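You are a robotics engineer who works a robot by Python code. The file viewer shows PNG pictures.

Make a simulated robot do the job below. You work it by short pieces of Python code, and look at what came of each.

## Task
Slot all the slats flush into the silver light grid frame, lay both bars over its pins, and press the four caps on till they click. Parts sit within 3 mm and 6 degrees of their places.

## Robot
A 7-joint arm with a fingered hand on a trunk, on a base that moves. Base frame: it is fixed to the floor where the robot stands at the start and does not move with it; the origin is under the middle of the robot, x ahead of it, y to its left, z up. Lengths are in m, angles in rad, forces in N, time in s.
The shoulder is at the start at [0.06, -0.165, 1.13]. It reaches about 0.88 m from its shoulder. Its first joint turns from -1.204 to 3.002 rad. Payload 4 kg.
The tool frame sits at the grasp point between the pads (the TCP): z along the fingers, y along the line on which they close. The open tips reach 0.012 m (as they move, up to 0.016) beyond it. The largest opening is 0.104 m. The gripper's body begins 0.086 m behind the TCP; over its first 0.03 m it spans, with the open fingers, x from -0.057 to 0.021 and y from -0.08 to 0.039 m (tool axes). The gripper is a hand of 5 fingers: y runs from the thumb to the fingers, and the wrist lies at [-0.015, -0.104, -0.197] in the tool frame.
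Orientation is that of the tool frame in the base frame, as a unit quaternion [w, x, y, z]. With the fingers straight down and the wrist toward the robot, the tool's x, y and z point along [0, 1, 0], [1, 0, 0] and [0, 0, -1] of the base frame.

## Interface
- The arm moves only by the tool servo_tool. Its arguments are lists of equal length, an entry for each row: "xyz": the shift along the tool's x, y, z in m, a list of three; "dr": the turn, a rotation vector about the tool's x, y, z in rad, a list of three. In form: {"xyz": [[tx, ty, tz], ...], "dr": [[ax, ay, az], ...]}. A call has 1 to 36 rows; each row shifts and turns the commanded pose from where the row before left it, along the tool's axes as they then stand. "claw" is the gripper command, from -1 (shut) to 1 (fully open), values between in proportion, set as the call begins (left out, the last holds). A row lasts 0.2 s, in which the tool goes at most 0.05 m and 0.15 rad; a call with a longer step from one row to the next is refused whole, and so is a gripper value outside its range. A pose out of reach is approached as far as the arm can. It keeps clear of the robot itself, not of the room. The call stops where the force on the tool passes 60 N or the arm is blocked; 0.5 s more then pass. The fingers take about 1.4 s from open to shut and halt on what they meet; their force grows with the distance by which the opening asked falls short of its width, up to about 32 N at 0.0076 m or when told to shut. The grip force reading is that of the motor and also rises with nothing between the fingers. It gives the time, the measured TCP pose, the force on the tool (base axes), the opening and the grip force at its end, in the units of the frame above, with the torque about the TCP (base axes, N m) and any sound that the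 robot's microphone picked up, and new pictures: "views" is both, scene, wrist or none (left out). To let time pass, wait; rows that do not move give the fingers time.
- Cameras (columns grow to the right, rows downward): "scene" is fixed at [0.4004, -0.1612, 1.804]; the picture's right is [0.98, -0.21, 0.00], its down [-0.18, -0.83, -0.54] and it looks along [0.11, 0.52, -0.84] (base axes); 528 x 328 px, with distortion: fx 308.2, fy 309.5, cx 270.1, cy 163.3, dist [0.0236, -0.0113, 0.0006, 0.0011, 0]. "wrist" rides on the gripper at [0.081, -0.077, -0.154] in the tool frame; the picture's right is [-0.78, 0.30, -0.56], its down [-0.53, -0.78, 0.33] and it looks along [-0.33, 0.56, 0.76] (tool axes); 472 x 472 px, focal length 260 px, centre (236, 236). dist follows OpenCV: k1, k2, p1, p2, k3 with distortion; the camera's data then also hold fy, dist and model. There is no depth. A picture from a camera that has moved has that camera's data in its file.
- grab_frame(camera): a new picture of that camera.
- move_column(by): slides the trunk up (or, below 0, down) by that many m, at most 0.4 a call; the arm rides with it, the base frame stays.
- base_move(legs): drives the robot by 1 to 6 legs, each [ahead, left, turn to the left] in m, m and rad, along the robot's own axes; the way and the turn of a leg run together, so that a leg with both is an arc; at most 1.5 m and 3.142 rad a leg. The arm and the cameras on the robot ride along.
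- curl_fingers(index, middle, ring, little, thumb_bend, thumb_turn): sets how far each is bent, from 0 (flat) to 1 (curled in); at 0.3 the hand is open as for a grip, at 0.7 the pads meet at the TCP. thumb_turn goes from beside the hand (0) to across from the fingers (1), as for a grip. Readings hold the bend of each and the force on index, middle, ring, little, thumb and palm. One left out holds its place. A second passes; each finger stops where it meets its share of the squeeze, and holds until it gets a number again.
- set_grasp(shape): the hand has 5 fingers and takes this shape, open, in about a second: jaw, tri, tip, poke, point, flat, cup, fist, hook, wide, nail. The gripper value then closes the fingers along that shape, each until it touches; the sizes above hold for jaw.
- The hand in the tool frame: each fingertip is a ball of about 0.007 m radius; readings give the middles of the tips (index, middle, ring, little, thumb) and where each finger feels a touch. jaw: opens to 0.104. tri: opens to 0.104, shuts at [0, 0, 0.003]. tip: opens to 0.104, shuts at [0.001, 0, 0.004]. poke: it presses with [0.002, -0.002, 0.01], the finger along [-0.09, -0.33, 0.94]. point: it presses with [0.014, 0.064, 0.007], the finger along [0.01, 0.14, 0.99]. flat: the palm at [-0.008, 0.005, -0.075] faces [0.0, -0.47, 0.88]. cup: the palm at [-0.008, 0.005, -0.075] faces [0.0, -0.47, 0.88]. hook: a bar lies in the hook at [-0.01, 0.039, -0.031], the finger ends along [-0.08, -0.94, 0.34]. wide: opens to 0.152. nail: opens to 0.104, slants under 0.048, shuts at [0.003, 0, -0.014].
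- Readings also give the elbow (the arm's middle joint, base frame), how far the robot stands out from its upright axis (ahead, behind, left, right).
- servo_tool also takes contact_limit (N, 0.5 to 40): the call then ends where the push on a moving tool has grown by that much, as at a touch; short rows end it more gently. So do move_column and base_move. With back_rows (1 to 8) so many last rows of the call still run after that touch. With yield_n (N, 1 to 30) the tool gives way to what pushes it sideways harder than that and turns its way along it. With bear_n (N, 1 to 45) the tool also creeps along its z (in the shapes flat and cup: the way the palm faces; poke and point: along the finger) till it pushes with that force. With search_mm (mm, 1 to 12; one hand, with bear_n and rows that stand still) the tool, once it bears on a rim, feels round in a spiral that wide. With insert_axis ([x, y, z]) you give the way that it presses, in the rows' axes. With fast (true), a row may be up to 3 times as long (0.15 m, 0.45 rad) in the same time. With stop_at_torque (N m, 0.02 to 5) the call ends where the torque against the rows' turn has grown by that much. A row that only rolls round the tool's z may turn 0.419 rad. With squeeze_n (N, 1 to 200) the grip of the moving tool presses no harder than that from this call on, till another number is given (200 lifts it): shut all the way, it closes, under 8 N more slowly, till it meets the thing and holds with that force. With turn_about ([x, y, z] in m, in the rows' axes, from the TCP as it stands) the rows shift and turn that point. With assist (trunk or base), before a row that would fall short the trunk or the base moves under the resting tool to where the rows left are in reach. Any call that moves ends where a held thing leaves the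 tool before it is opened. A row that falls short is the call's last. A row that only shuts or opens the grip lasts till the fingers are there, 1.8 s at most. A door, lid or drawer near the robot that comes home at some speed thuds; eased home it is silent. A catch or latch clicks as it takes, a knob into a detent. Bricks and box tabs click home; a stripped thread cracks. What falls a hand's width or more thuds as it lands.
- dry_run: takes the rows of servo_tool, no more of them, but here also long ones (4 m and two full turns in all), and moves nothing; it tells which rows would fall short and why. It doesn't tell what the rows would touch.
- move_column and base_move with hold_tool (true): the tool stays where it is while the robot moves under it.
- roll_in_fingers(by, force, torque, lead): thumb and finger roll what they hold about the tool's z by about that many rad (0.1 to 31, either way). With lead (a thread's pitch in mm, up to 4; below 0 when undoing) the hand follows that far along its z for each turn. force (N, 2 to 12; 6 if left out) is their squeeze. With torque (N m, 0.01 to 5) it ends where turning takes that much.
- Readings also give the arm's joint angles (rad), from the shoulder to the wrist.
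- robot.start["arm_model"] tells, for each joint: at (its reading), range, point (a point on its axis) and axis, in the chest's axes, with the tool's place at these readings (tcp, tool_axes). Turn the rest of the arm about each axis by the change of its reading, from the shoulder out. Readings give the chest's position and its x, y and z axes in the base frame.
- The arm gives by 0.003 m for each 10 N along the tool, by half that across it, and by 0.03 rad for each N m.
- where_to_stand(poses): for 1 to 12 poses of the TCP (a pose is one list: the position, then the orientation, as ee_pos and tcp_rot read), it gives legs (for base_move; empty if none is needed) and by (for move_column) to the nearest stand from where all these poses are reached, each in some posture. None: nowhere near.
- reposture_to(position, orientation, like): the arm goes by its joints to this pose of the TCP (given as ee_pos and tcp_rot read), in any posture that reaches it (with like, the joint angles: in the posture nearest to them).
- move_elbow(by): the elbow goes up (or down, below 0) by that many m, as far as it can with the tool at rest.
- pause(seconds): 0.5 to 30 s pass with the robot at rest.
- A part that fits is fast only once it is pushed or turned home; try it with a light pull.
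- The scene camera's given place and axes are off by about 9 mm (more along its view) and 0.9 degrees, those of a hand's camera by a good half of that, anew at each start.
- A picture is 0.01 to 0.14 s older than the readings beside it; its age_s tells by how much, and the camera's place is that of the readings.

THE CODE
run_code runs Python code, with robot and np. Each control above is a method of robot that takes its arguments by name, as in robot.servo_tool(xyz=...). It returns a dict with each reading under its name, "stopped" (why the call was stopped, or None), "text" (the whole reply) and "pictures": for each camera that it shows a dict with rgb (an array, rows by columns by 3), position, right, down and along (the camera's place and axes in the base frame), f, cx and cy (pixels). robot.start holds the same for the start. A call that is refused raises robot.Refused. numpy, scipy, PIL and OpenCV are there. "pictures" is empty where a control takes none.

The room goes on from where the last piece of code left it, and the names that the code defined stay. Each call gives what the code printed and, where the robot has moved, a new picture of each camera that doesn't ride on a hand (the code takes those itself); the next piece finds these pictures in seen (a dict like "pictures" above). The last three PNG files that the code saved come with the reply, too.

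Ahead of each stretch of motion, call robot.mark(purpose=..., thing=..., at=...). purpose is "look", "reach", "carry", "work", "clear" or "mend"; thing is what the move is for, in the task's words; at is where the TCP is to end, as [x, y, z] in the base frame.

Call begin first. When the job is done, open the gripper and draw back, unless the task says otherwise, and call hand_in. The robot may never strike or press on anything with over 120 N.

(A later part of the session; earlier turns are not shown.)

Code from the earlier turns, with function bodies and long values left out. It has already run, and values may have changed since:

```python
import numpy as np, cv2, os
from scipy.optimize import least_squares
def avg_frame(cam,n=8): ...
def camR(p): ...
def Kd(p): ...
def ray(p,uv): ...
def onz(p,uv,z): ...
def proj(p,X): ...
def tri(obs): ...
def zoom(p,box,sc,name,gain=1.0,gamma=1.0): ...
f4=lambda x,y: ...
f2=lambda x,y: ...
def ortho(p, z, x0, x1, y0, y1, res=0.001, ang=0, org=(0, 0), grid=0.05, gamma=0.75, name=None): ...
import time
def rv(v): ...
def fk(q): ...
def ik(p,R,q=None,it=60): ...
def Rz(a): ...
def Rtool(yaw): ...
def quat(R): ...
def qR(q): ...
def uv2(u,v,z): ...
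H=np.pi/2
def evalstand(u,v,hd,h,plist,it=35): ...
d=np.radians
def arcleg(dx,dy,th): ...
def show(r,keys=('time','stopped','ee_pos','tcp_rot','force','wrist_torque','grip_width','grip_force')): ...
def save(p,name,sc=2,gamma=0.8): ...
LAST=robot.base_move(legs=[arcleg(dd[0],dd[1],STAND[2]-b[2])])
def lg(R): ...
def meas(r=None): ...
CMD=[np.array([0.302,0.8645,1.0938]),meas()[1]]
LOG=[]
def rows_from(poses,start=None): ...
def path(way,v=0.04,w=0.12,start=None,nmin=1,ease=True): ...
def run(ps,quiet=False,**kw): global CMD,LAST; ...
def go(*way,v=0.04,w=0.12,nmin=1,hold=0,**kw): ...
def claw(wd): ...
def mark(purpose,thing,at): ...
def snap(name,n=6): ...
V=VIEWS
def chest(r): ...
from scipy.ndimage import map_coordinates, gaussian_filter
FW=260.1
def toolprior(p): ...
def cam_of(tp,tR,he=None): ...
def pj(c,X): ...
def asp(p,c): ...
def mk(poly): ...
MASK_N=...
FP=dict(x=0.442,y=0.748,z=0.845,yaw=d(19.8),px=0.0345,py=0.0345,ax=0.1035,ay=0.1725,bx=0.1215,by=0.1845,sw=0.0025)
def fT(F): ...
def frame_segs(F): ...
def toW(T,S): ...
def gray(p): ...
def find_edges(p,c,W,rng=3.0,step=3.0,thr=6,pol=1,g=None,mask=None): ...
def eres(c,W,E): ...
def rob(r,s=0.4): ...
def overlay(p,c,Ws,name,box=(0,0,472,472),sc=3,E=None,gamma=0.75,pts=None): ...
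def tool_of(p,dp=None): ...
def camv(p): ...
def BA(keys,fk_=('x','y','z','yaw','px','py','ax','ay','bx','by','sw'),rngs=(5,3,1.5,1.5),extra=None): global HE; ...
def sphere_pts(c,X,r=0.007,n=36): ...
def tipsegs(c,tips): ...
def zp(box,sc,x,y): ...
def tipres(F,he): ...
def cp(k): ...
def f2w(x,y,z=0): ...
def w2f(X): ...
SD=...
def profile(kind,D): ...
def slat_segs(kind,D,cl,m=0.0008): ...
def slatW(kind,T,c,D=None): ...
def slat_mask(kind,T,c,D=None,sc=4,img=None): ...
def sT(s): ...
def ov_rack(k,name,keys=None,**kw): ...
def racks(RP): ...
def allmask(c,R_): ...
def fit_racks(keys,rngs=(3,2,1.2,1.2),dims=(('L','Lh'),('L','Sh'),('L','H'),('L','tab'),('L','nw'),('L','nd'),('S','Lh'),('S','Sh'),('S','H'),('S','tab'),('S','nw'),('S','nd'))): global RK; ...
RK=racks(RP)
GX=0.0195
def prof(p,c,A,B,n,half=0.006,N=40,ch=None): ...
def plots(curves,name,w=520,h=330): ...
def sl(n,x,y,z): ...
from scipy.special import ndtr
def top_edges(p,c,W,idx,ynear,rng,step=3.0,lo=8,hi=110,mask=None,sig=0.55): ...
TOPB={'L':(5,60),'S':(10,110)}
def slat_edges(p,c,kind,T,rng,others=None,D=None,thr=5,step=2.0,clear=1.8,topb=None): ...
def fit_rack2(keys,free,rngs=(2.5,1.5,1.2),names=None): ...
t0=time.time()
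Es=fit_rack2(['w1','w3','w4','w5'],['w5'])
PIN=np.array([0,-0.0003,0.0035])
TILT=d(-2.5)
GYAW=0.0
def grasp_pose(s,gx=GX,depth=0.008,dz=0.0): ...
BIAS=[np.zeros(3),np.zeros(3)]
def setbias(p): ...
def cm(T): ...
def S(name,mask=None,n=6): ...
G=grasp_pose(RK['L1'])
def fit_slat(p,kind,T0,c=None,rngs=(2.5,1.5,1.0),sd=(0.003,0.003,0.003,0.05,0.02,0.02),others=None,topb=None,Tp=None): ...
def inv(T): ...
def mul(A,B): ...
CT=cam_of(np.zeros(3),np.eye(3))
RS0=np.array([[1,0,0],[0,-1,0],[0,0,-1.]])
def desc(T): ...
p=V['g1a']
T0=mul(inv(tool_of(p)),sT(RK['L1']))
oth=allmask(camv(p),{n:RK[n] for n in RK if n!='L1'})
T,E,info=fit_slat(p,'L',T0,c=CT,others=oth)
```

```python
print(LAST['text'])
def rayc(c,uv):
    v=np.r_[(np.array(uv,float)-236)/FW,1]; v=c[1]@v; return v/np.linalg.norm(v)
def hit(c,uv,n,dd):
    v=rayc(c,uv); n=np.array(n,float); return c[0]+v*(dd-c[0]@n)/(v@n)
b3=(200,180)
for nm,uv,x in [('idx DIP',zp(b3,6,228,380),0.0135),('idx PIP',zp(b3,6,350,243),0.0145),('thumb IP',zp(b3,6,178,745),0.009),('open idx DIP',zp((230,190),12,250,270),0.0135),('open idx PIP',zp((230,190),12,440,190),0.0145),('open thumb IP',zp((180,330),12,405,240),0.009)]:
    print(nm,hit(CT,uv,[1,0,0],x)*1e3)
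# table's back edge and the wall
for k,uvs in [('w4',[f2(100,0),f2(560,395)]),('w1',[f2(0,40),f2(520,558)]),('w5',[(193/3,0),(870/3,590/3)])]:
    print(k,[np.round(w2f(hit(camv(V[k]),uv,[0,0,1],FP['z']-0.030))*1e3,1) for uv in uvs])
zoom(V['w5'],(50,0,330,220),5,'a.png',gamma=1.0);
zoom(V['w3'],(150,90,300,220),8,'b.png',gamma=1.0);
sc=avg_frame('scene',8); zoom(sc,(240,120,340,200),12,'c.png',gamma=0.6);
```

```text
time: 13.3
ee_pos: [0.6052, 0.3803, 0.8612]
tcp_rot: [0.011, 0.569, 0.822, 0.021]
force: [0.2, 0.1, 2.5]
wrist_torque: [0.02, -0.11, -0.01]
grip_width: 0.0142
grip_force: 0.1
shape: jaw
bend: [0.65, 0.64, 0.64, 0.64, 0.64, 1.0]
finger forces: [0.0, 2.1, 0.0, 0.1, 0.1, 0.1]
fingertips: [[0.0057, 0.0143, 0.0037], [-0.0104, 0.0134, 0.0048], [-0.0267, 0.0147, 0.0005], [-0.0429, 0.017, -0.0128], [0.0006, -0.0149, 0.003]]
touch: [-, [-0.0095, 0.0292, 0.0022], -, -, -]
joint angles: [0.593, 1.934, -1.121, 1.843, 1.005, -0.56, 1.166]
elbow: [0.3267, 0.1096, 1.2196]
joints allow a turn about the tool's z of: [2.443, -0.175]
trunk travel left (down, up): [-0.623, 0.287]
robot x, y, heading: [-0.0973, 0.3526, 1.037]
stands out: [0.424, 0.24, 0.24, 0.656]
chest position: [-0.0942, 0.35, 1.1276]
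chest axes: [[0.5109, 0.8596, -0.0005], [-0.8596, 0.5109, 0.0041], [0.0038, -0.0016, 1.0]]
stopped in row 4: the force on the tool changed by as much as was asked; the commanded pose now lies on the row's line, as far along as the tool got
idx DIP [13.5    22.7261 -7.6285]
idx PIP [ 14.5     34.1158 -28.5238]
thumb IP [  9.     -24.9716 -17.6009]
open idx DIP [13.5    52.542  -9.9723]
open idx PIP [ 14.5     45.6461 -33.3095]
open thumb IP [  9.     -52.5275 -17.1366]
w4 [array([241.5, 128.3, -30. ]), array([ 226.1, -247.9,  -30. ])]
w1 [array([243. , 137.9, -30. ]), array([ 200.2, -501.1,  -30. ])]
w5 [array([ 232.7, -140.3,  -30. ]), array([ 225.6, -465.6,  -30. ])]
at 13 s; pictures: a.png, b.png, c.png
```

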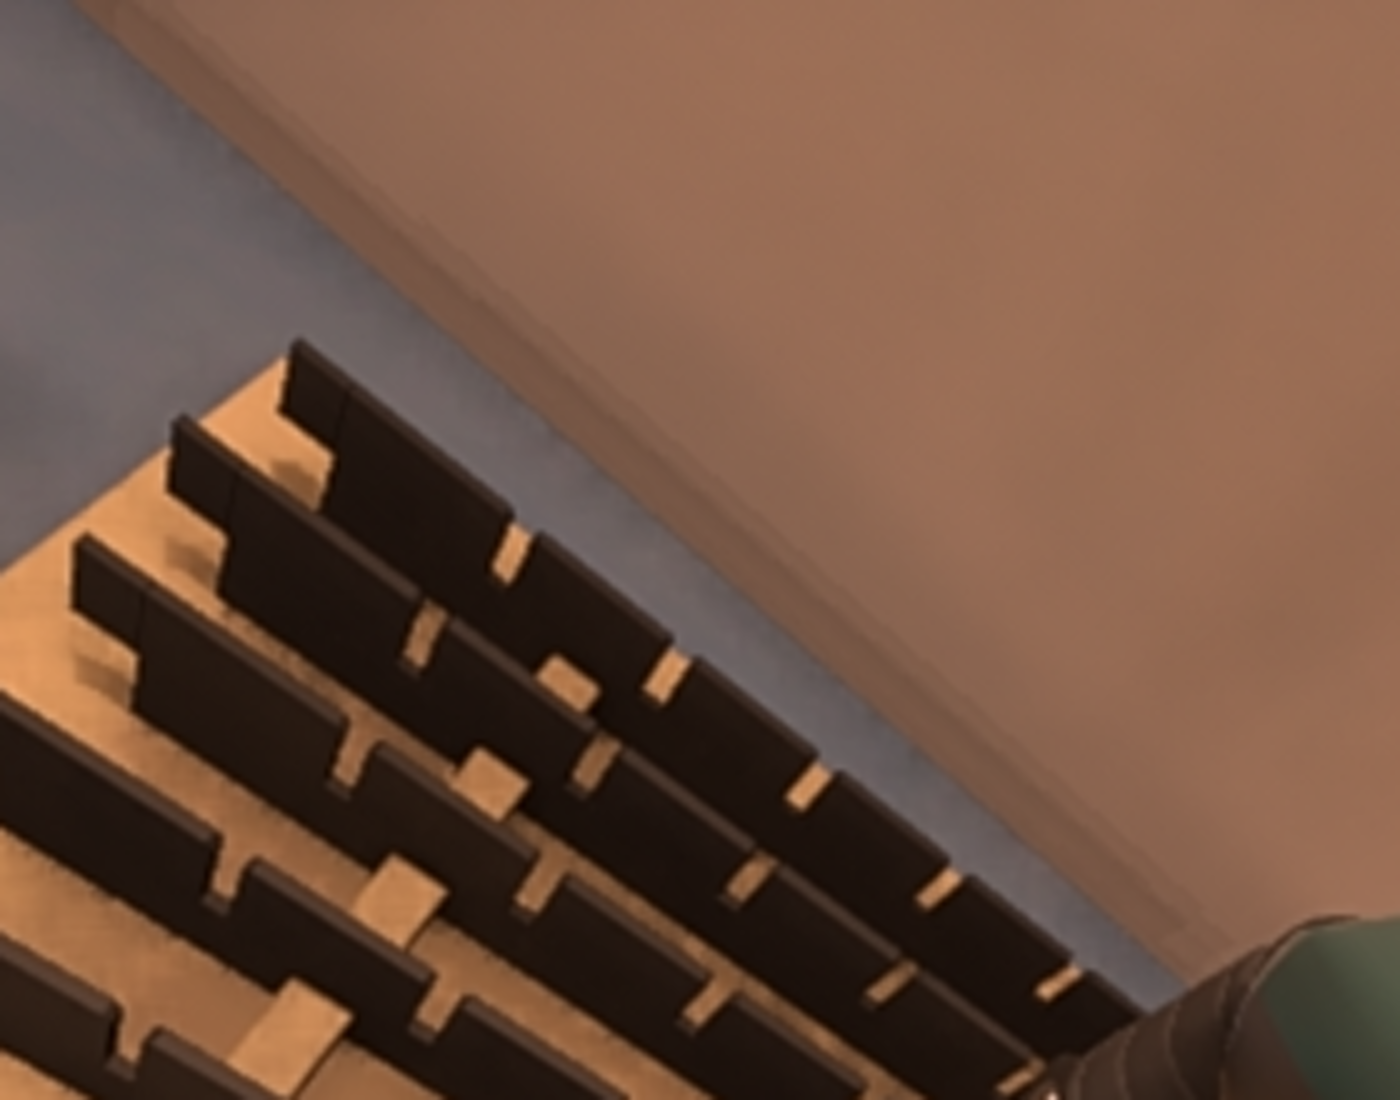

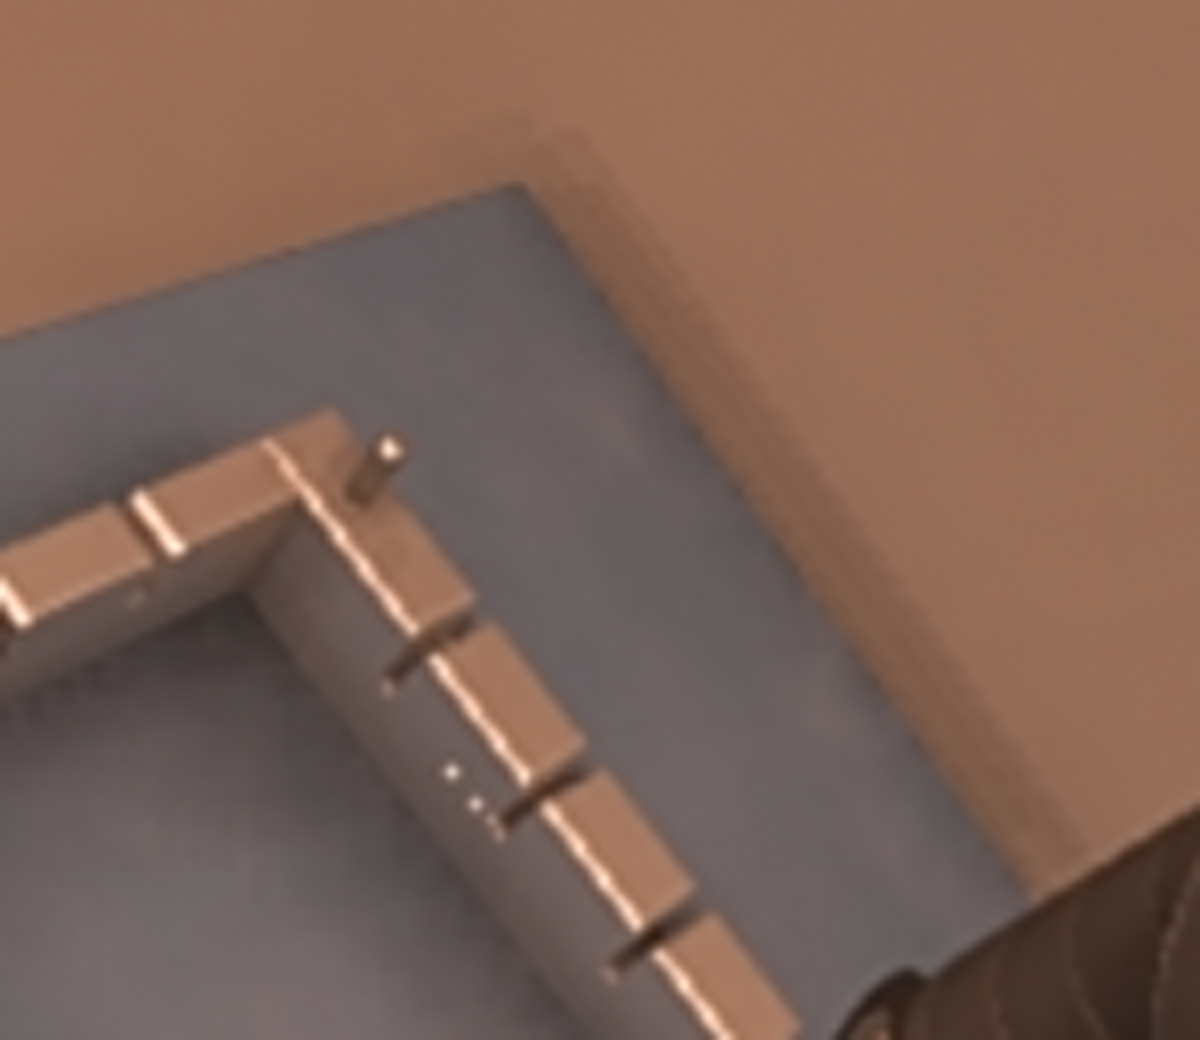

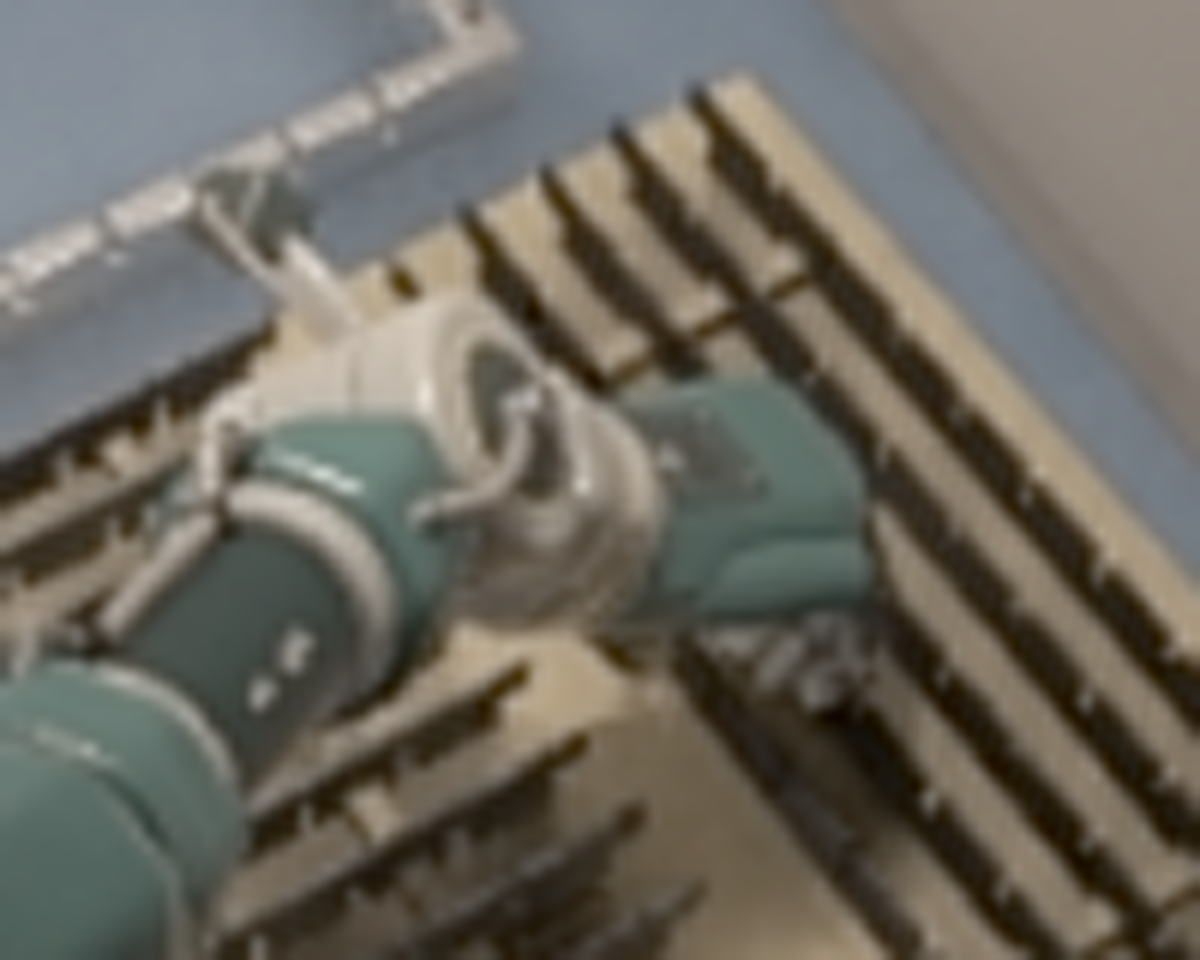

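```python
import re
def run(ps,quiet=False,**kw):
    global LAST,CMD
    start=(CMD[0].copy(),CMD[1].copy()); xyz,dr=rows_from(ps)
    LAST=robot.servo_tool(xyz=xyz,dr=dr,**kw)
    mp,mR=meas(); CMD=[np.array(ps[-1][0]),np.array(ps[-1][1])]
    m=re.search(r'row (\d+)',LAST['stopped'] or '')
    if m:
        i=int(m.group(1)); A=([start]+list(ps))[i-1]; B=ps[i-1]; v=B[0]-A[0]
        t=float(np.clip((mp-BIAS[0]-A[0])@v/max(v@v,1e-12),-2,1))
        CMD=[A[0]+t*v,A[1]@rv(max(t,0)*lg(A[1].T@B[1]))]
    ep=mp-CMD[0]; er=lg(mR@CMD[1].T)
    LOG.append((CMD[0].copy(),CMD[1].copy(),{k:v for k,v in LAST.items() if k!='pictures'}))
    if not quiet: print('t',LAST['time'],'stop',(LAST['stopped'] or '-')[:70],'| ee',mp,'err',np.round(ep*1e3,1),np.round(er*1e3,0),'F',LAST['force'],'T',LAST['wrist_torque'],'w',LAST['grip_width'],'gf',LAST['grip_force'],'ff',LAST['finger forces'],LAST.get('sound',''))
    return LAST
CMD[0]=CMD[0]+[0,0,0.0075]
def up(T,dz): return T[0]+[0,0,dz],T[1]
def grasp_pose(s,gx=GX,depth=0.007,dz=0.0):
    o,R=sT(np.r_[s[:4],0,0]); Rt=Rtool(s[3]-H+GYAW)@rv([TILT,0,0])
    return o+R@np.array([gx,0,-depth])+[0,0,dz]-Rt@PIN,Rt
G=grasp_pose(RK['L5'])
mark('mend','long slat nearest the wall',G[0]+[0,0,0.02])
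c0=(CMD[0].copy(),CMD[1].copy())
r=go(up(c0,0.014),((c0[0]+cm(G)[0])/2+[0,0,0.028],G[1]),(cm(G)[0]*0.93+c0[0]*0.07+[0,0,0.026],G[1]),up(cm(G),0.018),v=0.025,claw=claw(0.0105))
p=S('g5h')
def locate(p,n,**kw):
    """rack slat n in the tool frame; refine the tool's pose from it"""
    T0=mul(inv(tool_of(p)),sT(RK[n])); oth=allmask(camv(p),{m:RK[m] for m in RK if m!=n}) if len(RK)>1 else None
    T,E,info=fit_slat(p,n[0],T0,c=CT,others=oth,sd=(0.002,0.0015,0.001,0.01,0.003,0.004),**kw); print(n,desc(T),info)
    return T,E
T,E=locate(p,'L5'); print('want',desc(mul(inv(up(G,0.018)),sT(RK['L5']))))
overlay(p,CT,[slatW('L',T,CT)],'a.png',E=E,box=(0,100,380,400),sc=4); print(LAST['fingertips'],LAST['joint angles'])
```

```text
t 15.7 stop - | ee [0.7164 0.4288 0.8722] err [-0.9  1.2 -0.3] [-4. -2.  2.] F [0.7, -0.6, -0.1] T [0.01, 0.0, -0.03] w 0.0092 gf 0.1 ff [0.0, 0.0, 0.1, 0.0, 0.1, 0.0] 
L5 pos [-18.99  -0.73  13.07] rot(roll,pitch,yaw) [40.  -0.4 -0.1] {'n': 240, 'mad': 0.052, 'd': array([ 0.18, -0.69, -0.33, 13.77, -0.86, -0.54]), 'sd': array([0.07, 0.15, 0.32, 1.86, 1.98, 0.87])}
want pos [-19.5   -0.78  14.49] rot(roll,pitch,yaw) [26.1  0.  -0. ]
[[0.0056, 0.012, 0.0046], [-0.0111, 0.0116, 0.0039], [-0.027, 0.0135, -0.0005], [-0.0427, 0.0155, -0.0123], [0.0002, -0.0133, 0.0028]] [0.59, 1.571, -0.773, 1.34, 1.216, -0.789, 0.632]
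at 16 s; pictures: scene, a.png
```

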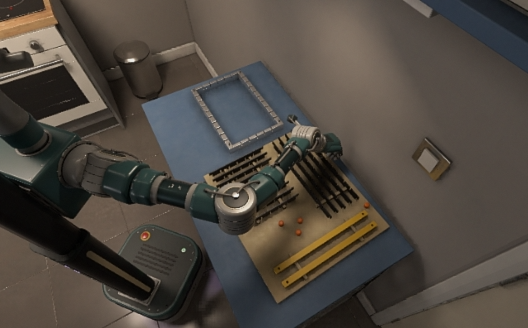

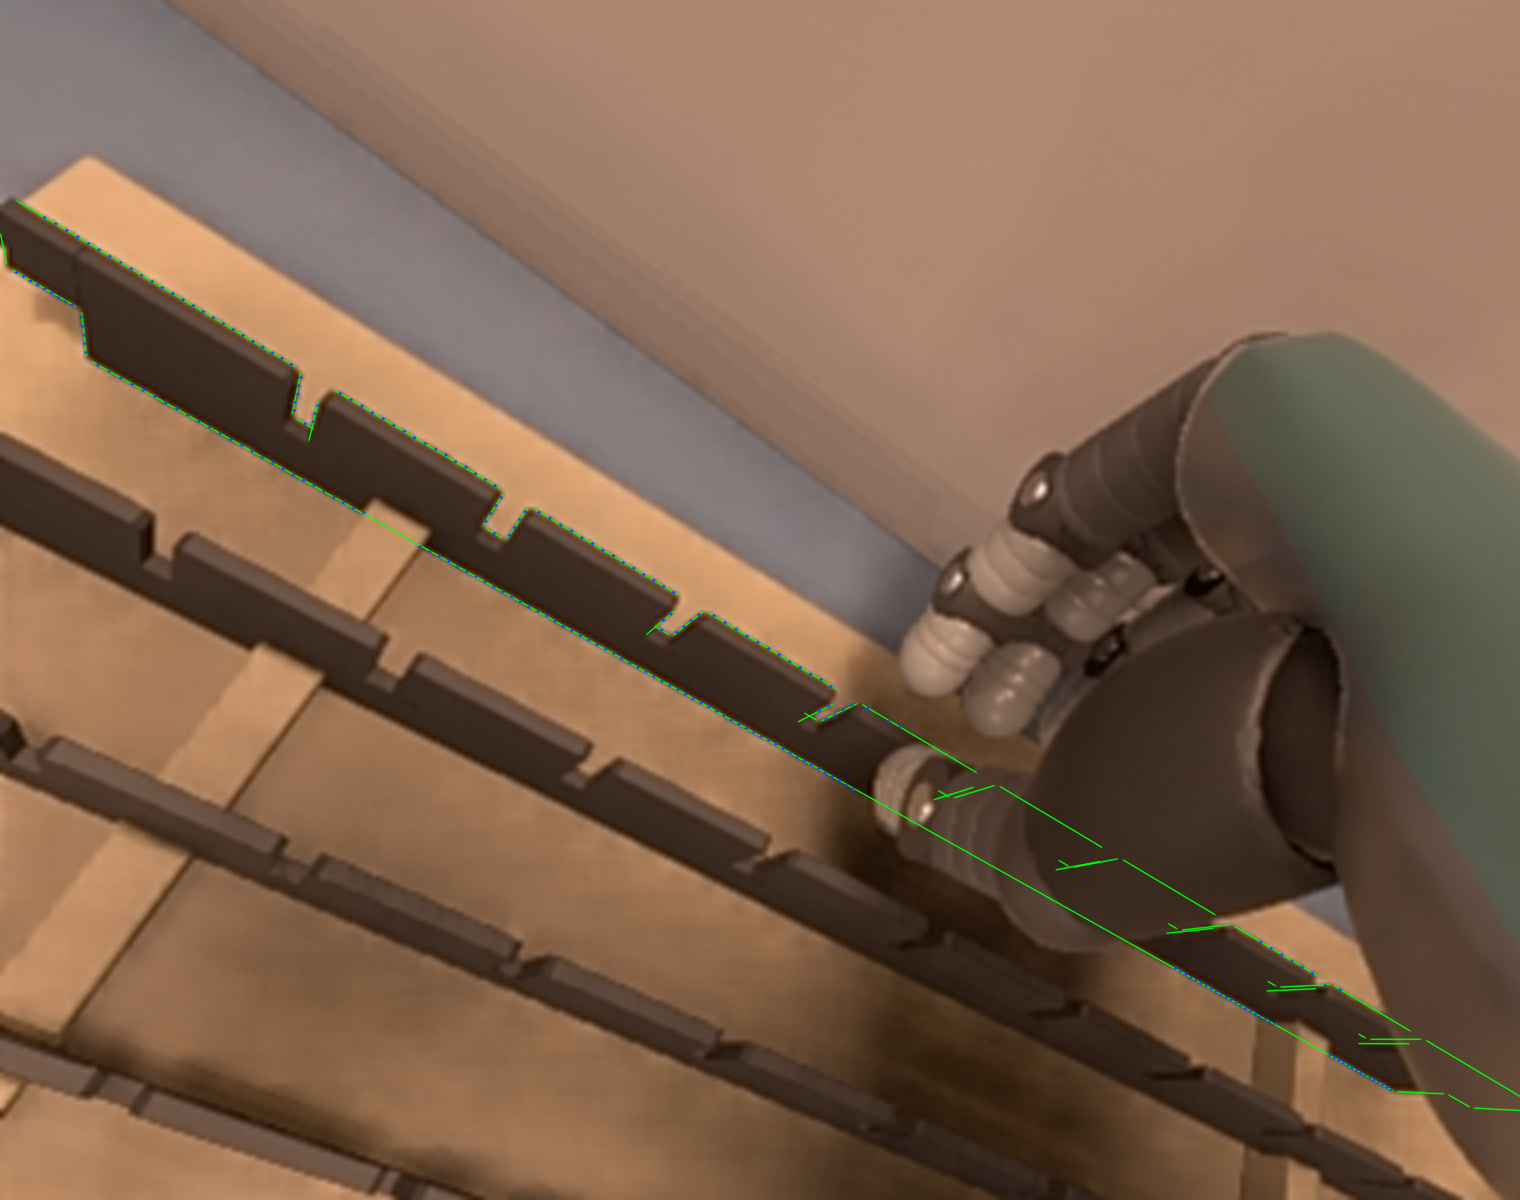

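```python
mark('reach','long slat nearest the wall',G[0])
r=go(up(CMD,-0.0167),v=0.009,contact_limit=6)
if not r['stopped']:
    r=run([tuple(CMD)],claw=-1)
    print(r['text'])
p=S('g5c'); T,E=locate(p,'L5'); Tg=T
overlay(p,CT,[slatW('L',T,CT)],'a.png',E=E,box=(0,100,380,400),sc=4)
```

```text
t 16.8 stop - | ee [0.7163 0.4289 0.857 ] err [-1.   1.3  1.2] [-3. -1.  2.] F [1.0, 0.0, 0.3] T [0.0, -0.01, -0.03] w 0.0092 gf 0.1 ff [0.1, 0.1, 0.0, 0.0, 0.0, 0.1] 
t 17.7 stop - | ee [0.7164 0.4287 0.8572] err [-0.9  1.1  1.4] [-3. -1.  2.] F [0.7, -0.6, -0.8] T [0.0, 0.02, 0.05] w 0.0 gf 31.7 ff [3.0, 1.9, 1.9, 0.1, 7.0, 0.1] 
time: 17.7
ee_pos: [0.7164, 0.4287, 0.8572]
tcp_rot: [0.012, 0.568, 0.823, 0.018]
force: [0.7, -0.6, -0.8]
mean force: [0.13, -0.39, 0.23]
wrist_torque: [0.0, 0.02, 0.05]
grip_width: 0.0
grip_force: 31.7
shape: jaw
bend: [0.7, 0.7, 0.7, 0.71, 0.7, 1.0]
finger forces: [3.0, 1.9, 1.9, 0.1, 7.0, 0.1]
fingertips: [[0.0059, 0.0057, 0.0038], [-0.0122, 0.0052, 0.0039], [-0.0279, 0.0058, 0.0012], [-0.0435, 0.0034, -0.0117], [0.0002, -0.0077, 0.003]]
touch: [[0.006, 0.0007, 0.0039], [-0.0106, 0.0009, 0.0038], [-0.0278, 0.0004, -0.0002], -, [-0.0002, -0.0012, 0.0037]]
joint angles: [0.569, 1.559, -0.789, 1.333, 1.204, -0.752, 0.651]
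elbow: [0.3785, 0.1636, 1.1197]
joints allow a turn about the tool's z of: [1.92, -1.222]
trunk travel left (down, up): [-0.623, 0.287]
robot x, y, heading: [-0.0973, 0.3526, 1.037]
stands out: [0.52, 0.24, 0.24, 0.721]
chest position: [-0.0911, 0.3506, 1.1277]
chest axes: [[0.5109, 0.8596, -0.0014], [-0.8596, 0.5109, 0.0047], [0.0047, -0.0012, 1.0]]
L5 pos [-19.25   0.24  -2.55] rot(roll,pitch,yaw) [23.8 -1.7 -2.9] {'n': 224, 'mad': 0.038, 'd': array([-0.94, -0.61,  0.79, -2.48, -2.82, -2.16]), 'sd': array([0.06, 0.19, 0.36, 1.85, 2.14, 1.04])}
at 18 s; pictures: scene, a.png
```

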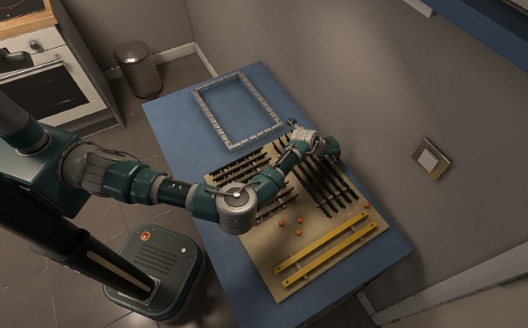

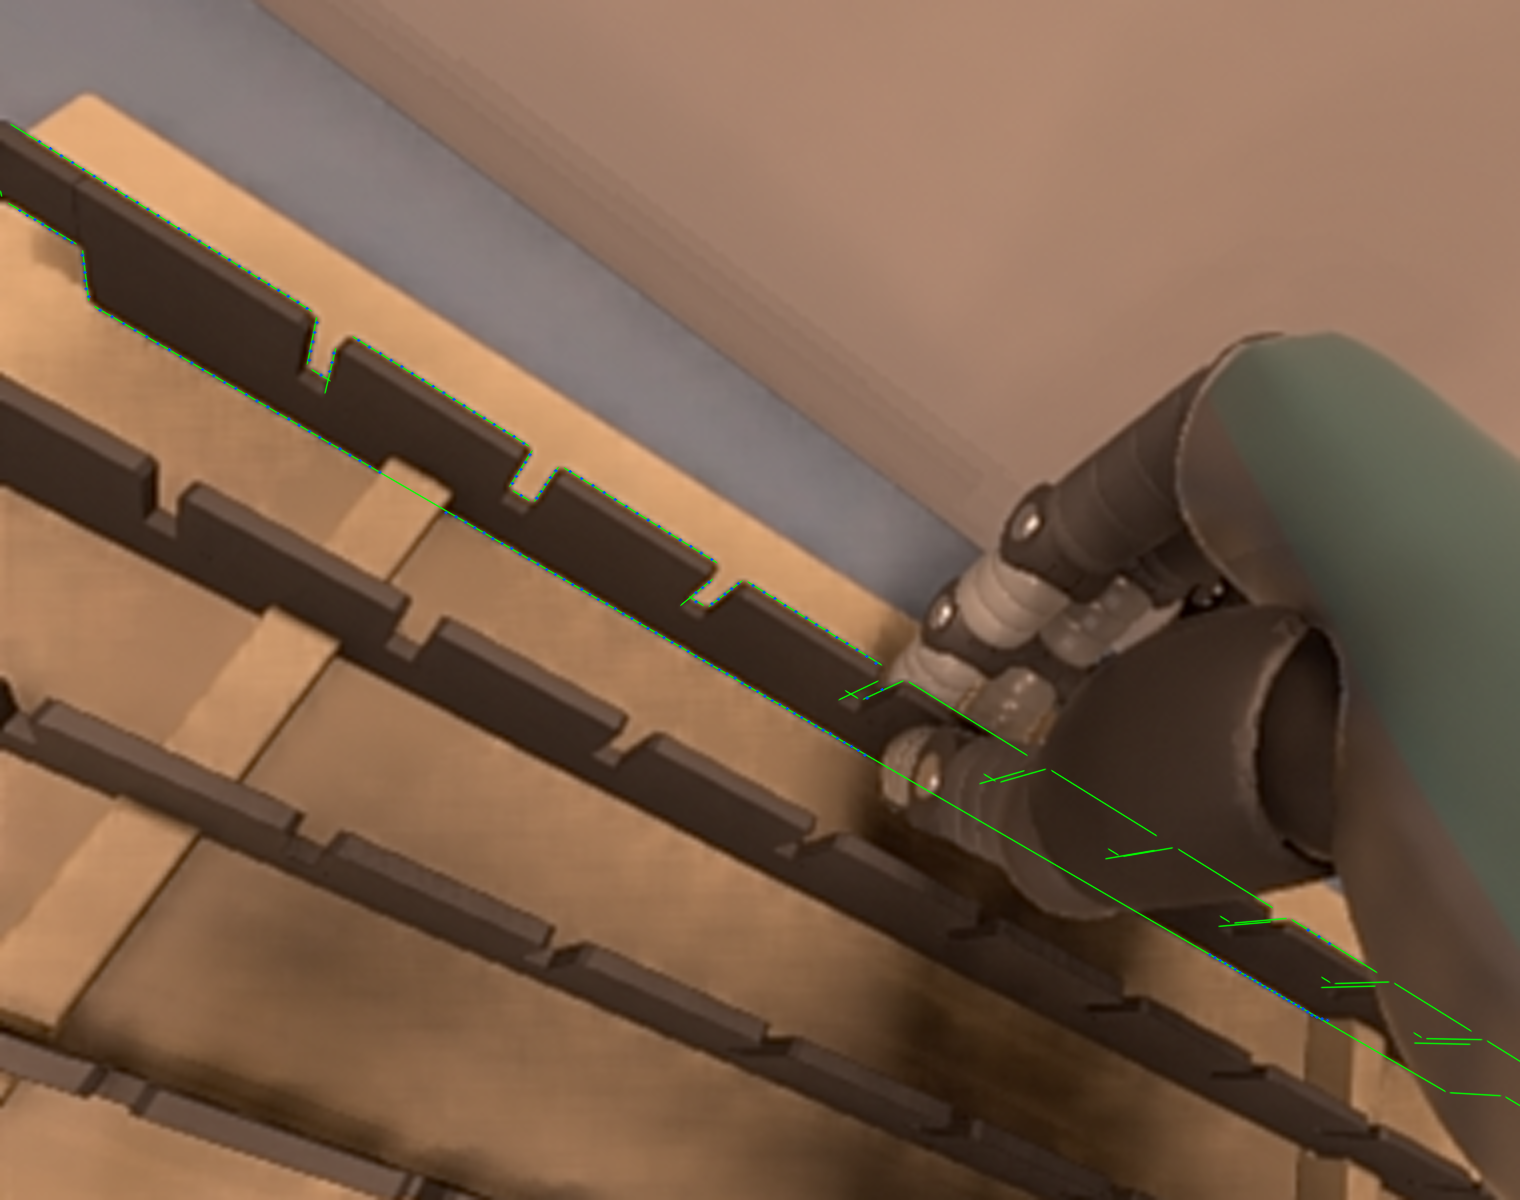

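```python
mark('carry','first long slat',CMD[0]+[0,0,0.045])
r=go(up(CMD,0.012),up(CMD,0.045),v=0.013)
print(r['fingertips'],r['touch'])
p=S('g5l'); save(p,'w.png',sc=2)
overlay(p,CT,[slatW('L',Tg,CT)],'a.png',box=(0,100,380,400),sc=4)
```

```text
t 19.0 stop - | ee [0.7161 0.4276 0.899 ] err [-1.2  0.  -1.8] [-3. -1.  2.] F [0.1, 0.1, 0.4] T [0.0, -0.02, 0.01] w 0.0 gf 32.2 ff [18.6, 8.5, 2.7, 0.0, 29.9, 0.0] 
[[0.0071, 0.0067, 0.0043], [-0.0085, 0.0048, 0.0039], [-0.0279, 0.0029, 0.0004], [-0.0423, 0.0035, -0.0115], [0.0021, -0.0057, 0.0034]] [[0.0071, 0.0027, 0.0039], [-0.0074, 0.0008, 0.0043], [-0.0274, -0.001, -0.0002], None, [0.0005, -0.0015, 0.0028]]
at 19 s; pictures: scene, w.png, a.png
```

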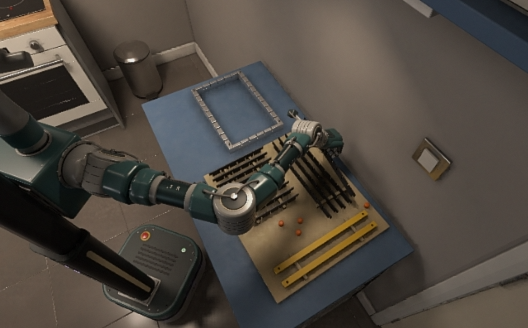

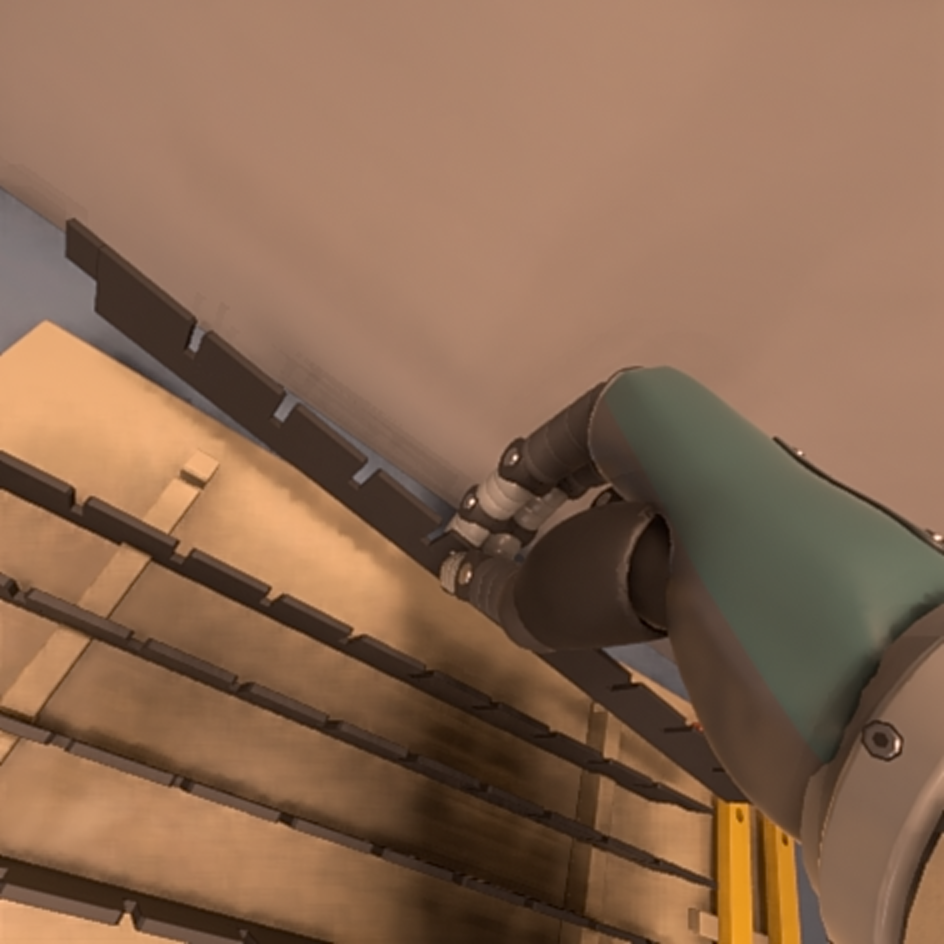

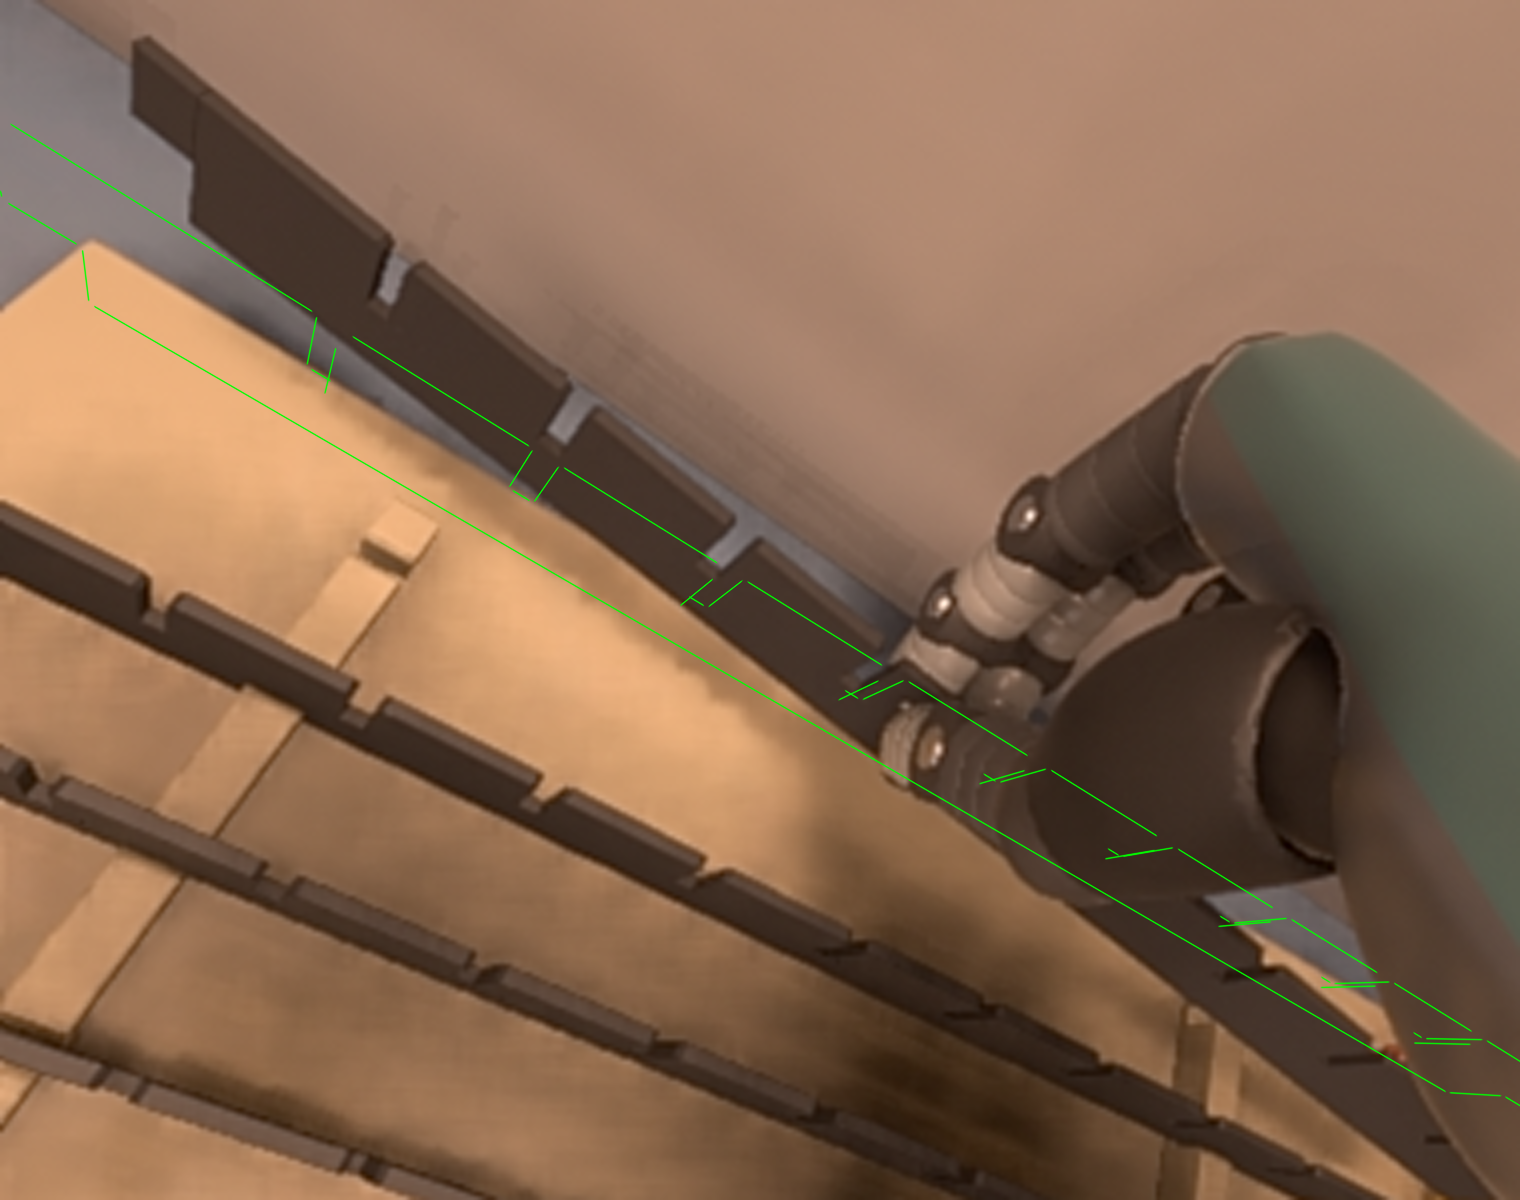

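```python
def coarse_slat(p,kind,T0,c,sd=(0.002,0.002,0.002,0.05,0.03,0.06),n=500,its=9,seed=0):
    rs=np.random.RandomState(seed); Sg=slat_segs(kind,SD[kind],(c[0]-T0[0])@T0[1]); X=[];N=[]
    for a,b,nn in Sg:
        L=np.linalg.norm(b-a); k=max(2,int(L/(0.006 if abs(nn[2])>0.5 else 0.003)))
        for t in (np.arange(k)+.5)/k: X.append(a+t*(b-a)); N.append(nn)
    X=np.array(X);N=np.array(N); g=np.log(gray(p)+15); mu=np.zeros(6); C=np.diag(np.array(sd)**2)
    for it in range(its):
        gb=gaussian_filter(g,max(0.6,3*0.7**it)); e=max(0.0011,0.004*0.7**it); xs=rs.multivariate_normal(mu,C,n); xs[0]=mu; sc=[]
        for x in xs:
            R=T0[1]@rv(x[3:]); o=T0[0]+T0[1]@x[:3]
            qi=pj(c,(X-e*N*np.array([1,1,2]))@R.T+o); qo=pj(c,(X+e*N*np.array([1,1,2]))@R.T+o)
            ok=(qi.min(1)>1)&(qi.max(1)<470)&(qo.min(1)>1)&(qo.max(1)<470); u=qi[ok].astype(int); ok[ok]=~p['mask'][u[:,1],u[:,0]]
            sc.append(np.clip(map_coordinates(gb,qo[ok].T[::-1],order=1)-map_coordinates(gb,qi[ok].T[::-1],order=1),-0.5,0.7).sum())
        b=xs[np.argsort(sc)[::-1][:n//12]]; C=0.75*np.cov(b.T)+0.15*C+0.3*np.outer(b.mean(0)-mu,b.mean(0)-mu); mu=b.mean(0)
    return T0[0]+T0[1]@mu[:3],T0[1]@rv(mu[3:])
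MASK_C=mk([(440,560),(445,525),(465,490),(505,440),(600,370),(670,360),(800,440),(944,520),(944,944),(815,944),(795,845),(700,740),(665,645),(540,658),(500,625),(440,592)])
p=V['g5l']; p['mask']=MASK_C
T0=(Tg[0],Tg[1]@rv([0,0,-0.12]))
t0=time.time(); T1=coarse_slat(p,'L',T0,CT); print(desc(T1),time.time()-t0)
TH,E,info=fit_slat(p,'L',T1,c=CT,sd=(0.003,0.003,0.003,0.05,0.03,0.03)); print(desc(TH),info)
overlay(p,CT,[slatW('L',TH,CT)],'a.png',E=E,box=(0,100,380,420),sc=4)
```

```text
pos [-17.36   0.13  -3.45] rot(roll,pitch,yaw) [  93.    11.9 -147.1] 0.9675369262695312
pos [-17.55  -0.22  -3.71] rot(roll,pitch,yaw) [  85.7    9.9 -146.5] {'n': 292, 'mad': 0.054, 'd': array([-0.25,  0.34,  0.22, -7.14, -2.46,  0.66]), 'sd': array([0.08, 0.12, 0.17, 2.  , 1.15, 0.67])}
at 19 s; pictures: a.png
```

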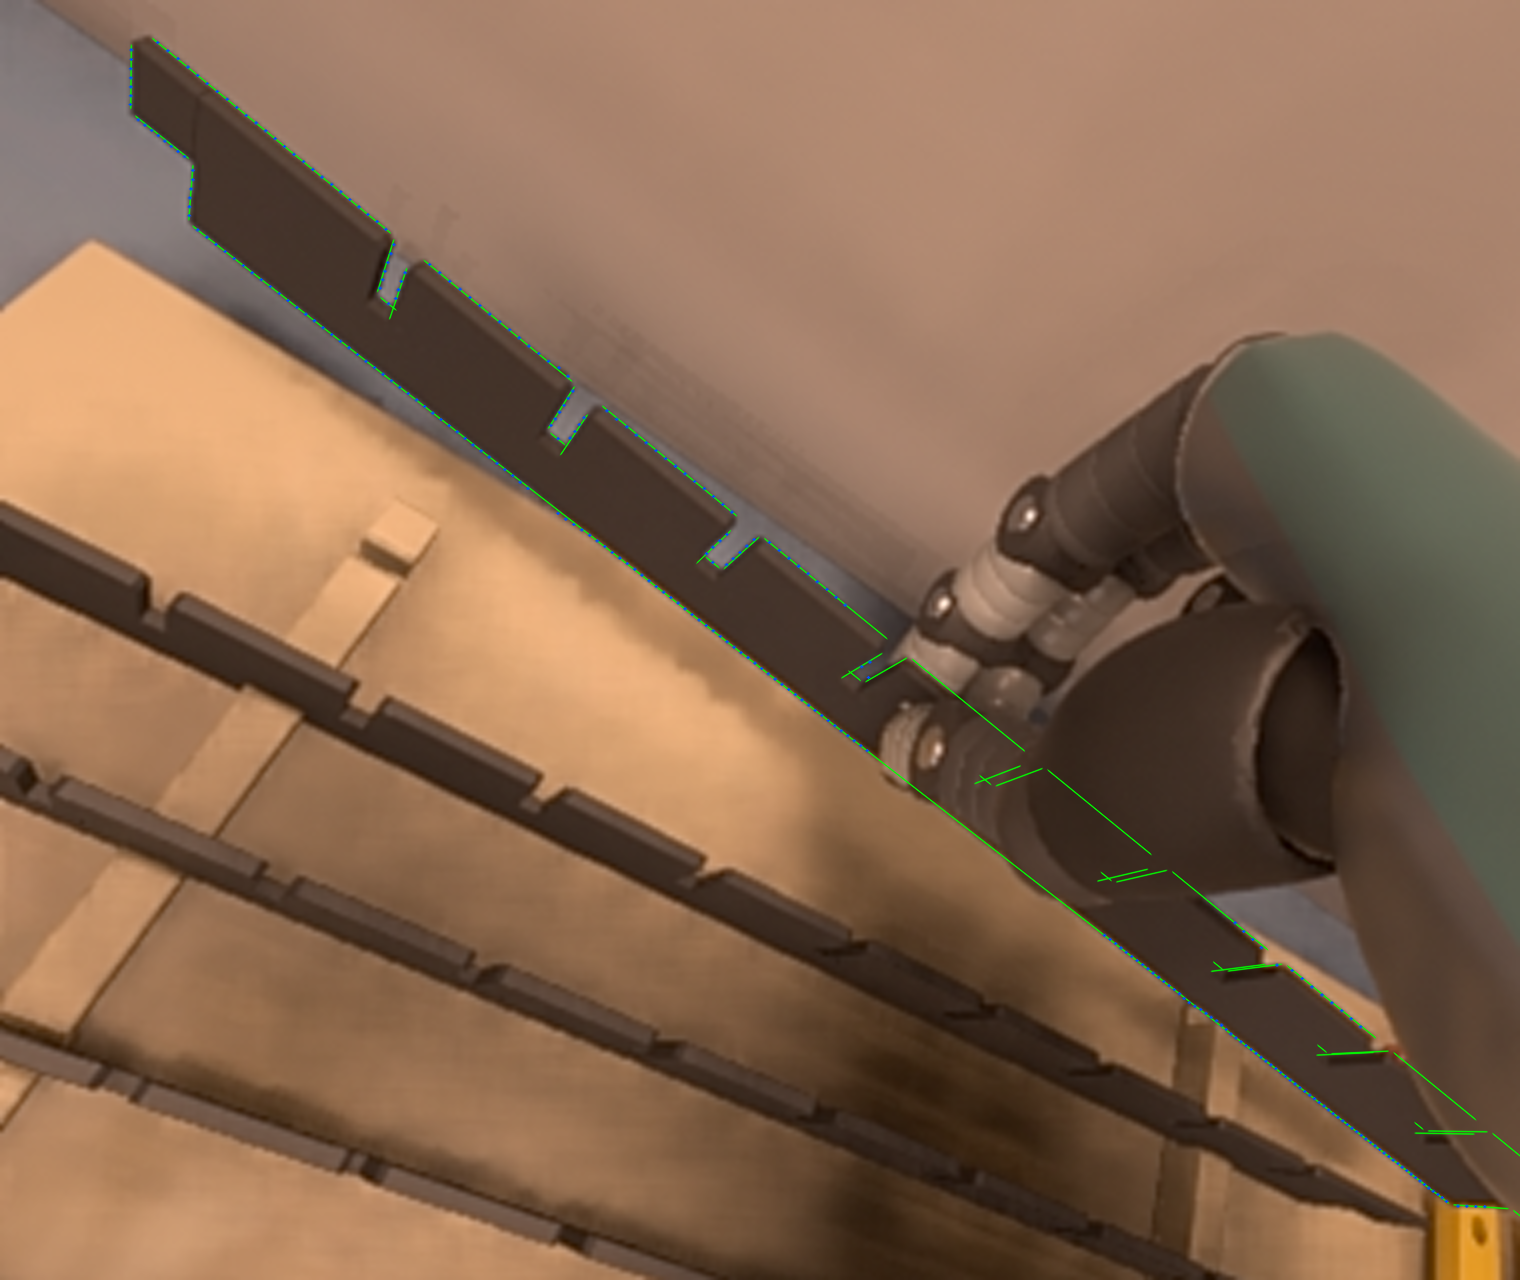

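```python
PITCH=0.03405
def slotT(n,dz=0.0):
    """n: ('L',i) i=-2..2 along the frame's x, or ('S',j) j=-4..4 along its y"""
    o,R=fT(FP)
    return (f2w(n[1]*PITCH,0,dz),R@Rz(H)) if n[0]=='L' else (f2w(0,n[1]*PITCH,dz),R@Rz(SFLIP))
SFLIP=np.pi
PLACED={}
def locate_frame(p,held=None,rngs=(3,1.5,1.2),useplaced=True):
    W=toW(fT(FP),frame_segs(FP)); 
    for rng in rngs:
        c=camv(p); M=None
        if held: M=slat_mask(held[0],held[1],CT)
        for n,T in PLACED.items(): M=slat_mask(n[0],T,c,img=M)
        m=p['mask'] if M is None else p['mask']|(cv2.dilate(M[2::4,2::4],np.ones((7,7),np.uint8))>0)
        E=find_edges(p,c,W,rng,mask=m,step=2.5)
        f=lambda dp:np.r_[rob(eres(cam_of(*tool_of(p,dp)),W,E),rng/4)/0.6,dp[:3]/0.0008,dp[3:]/0.002]
        s=least_squares(f,p['dp'],x_scale=1e-3); p['dp']=s.x
    e=eres(camv(p),W,E); p['E']=E
    return dict(n=len(E),mad=round(float(np.median(abs(e))),3),dp=np.round(s.x*1e3,1))
def slot_err(p,n,TH):
    T=mul(inv(slotT(n)),mul(tool_of(p),TH)); Lh=SD[n[0]]['Sh']+0.005
    e=[T[0]+T[1]@np.array([s*Lh,0,-0.015]) for s in(1,-1)]; b=T[0]+T[1]@np.array([0,0,-0.03])
    print('  in slot axes: along %.2f | tabs across %.2f %.2f | top height %.2f %.2f | roll %.1f mrad'%(b[0]*1e3,e[0][1]*1e3,e[1][1]*1e3,e[0][2]*1e3+15,e[1][2]*1e3+15,lg(T[1])[0]*1e3)); return T
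def look(name,n,coarse=False,pic='a.png'):
    global TH
    p=S(name,MASK_C); T0=coarse_slat(p,n[0],TH,CT,sd=(0.001,0.001,0.001,0.02,0.015,0.015)) if coarse else TH
    oth=None
    for m,T in PLACED.items(): oth=slat_mask(m[0],T,camv(p),img=oth)
    TH,E,info=fit_slat(p,n[0],T0,c=CT,sd=(0.002,0.002,0.002,0.03,0.02,0.02),others=oth); p['TH']=TH
    fi=locate_frame(p,(n[0],TH)); print(name,desc(TH),'n',info['n'],'mad',info['mad'],'sd',info['sd'],'\n  frame',fi); setbias(p); slot_err(p,n,TH)
    if pic:
        c=camv(p); overlay(p,c,[slatW(n[0],mul(tool_of(p),TH),c),toW(fT(FP),frame_segs(FP))],pic,E=np.r_[E,p['E']],box=(0,60,400,472),sc=3)
    return p
def tool_for(n,dz): return mul(slotT(n,dz),inv(TH))
for k,uvs in [('w4',((253,886),(258,901))),('w3',((68,452),(67,444)))]: pass
print(tri([(cp('w4'),zp((0,30),5,1163,893)),(cp('w1'),zp((0,80),5,500,503))])[0]-[0,0,FP['z']])
del RK['L5']
n=('L',-2); Tt=tool_for(n,0.037)
mark('carry','first long slat',tool_for(n,0)[0])
c0=(CMD[0].copy(),CMD[1].copy()); Tc=cm(Tt)
r=go((0.65*c0[0]+0.35*Tc[0]+[0,0,0.018],rv(0.4*lg(Tc[1]@c0[1].T))@c0[1]),(0.08*c0[0]+0.92*Tc[0]+[0,0,0.018],Tc[1]),Tc,v=0.042)
p=look('p5a',n,coarse=True)
```

```text
[0.5961 0.6245 0.0154]
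t 22.1 stop - | ee [0.3636 0.7329 0.8827] err [-1.1 -0.7 -0.6] [-1.  6.  3.] F [0.0, 0.0, -0.3] T [0.01, -0.02, 0.01] w 0.0 gf 31.6 ff [18.8, 12.9, 2.0, 0.1, 32.5, 0.0] 
p5a pos [-16.75  -0.83  -3.37] rot(roll,pitch,yaw) [  83.2    8.8 -172.5] n 313 mad 0.073 sd [0.07 0.09 0.14 1.89 1.03 0.58] 
  frame {'n': 610, 'mad': 0.235, 'dp': array([-1.5,  0.2, -0.3,  0.8, -0.6, -1.1])}
bias mm [-3.1954 -0.2266 -1.2509] mrad [-0.0208  4.5586  0.3455]
  in slot axes: along 0.19 | tabs across -1.59 7.49 | top height 36.15 33.55 | roll 2.2 mrad
at 22 s; pictures: scene, a.png
```

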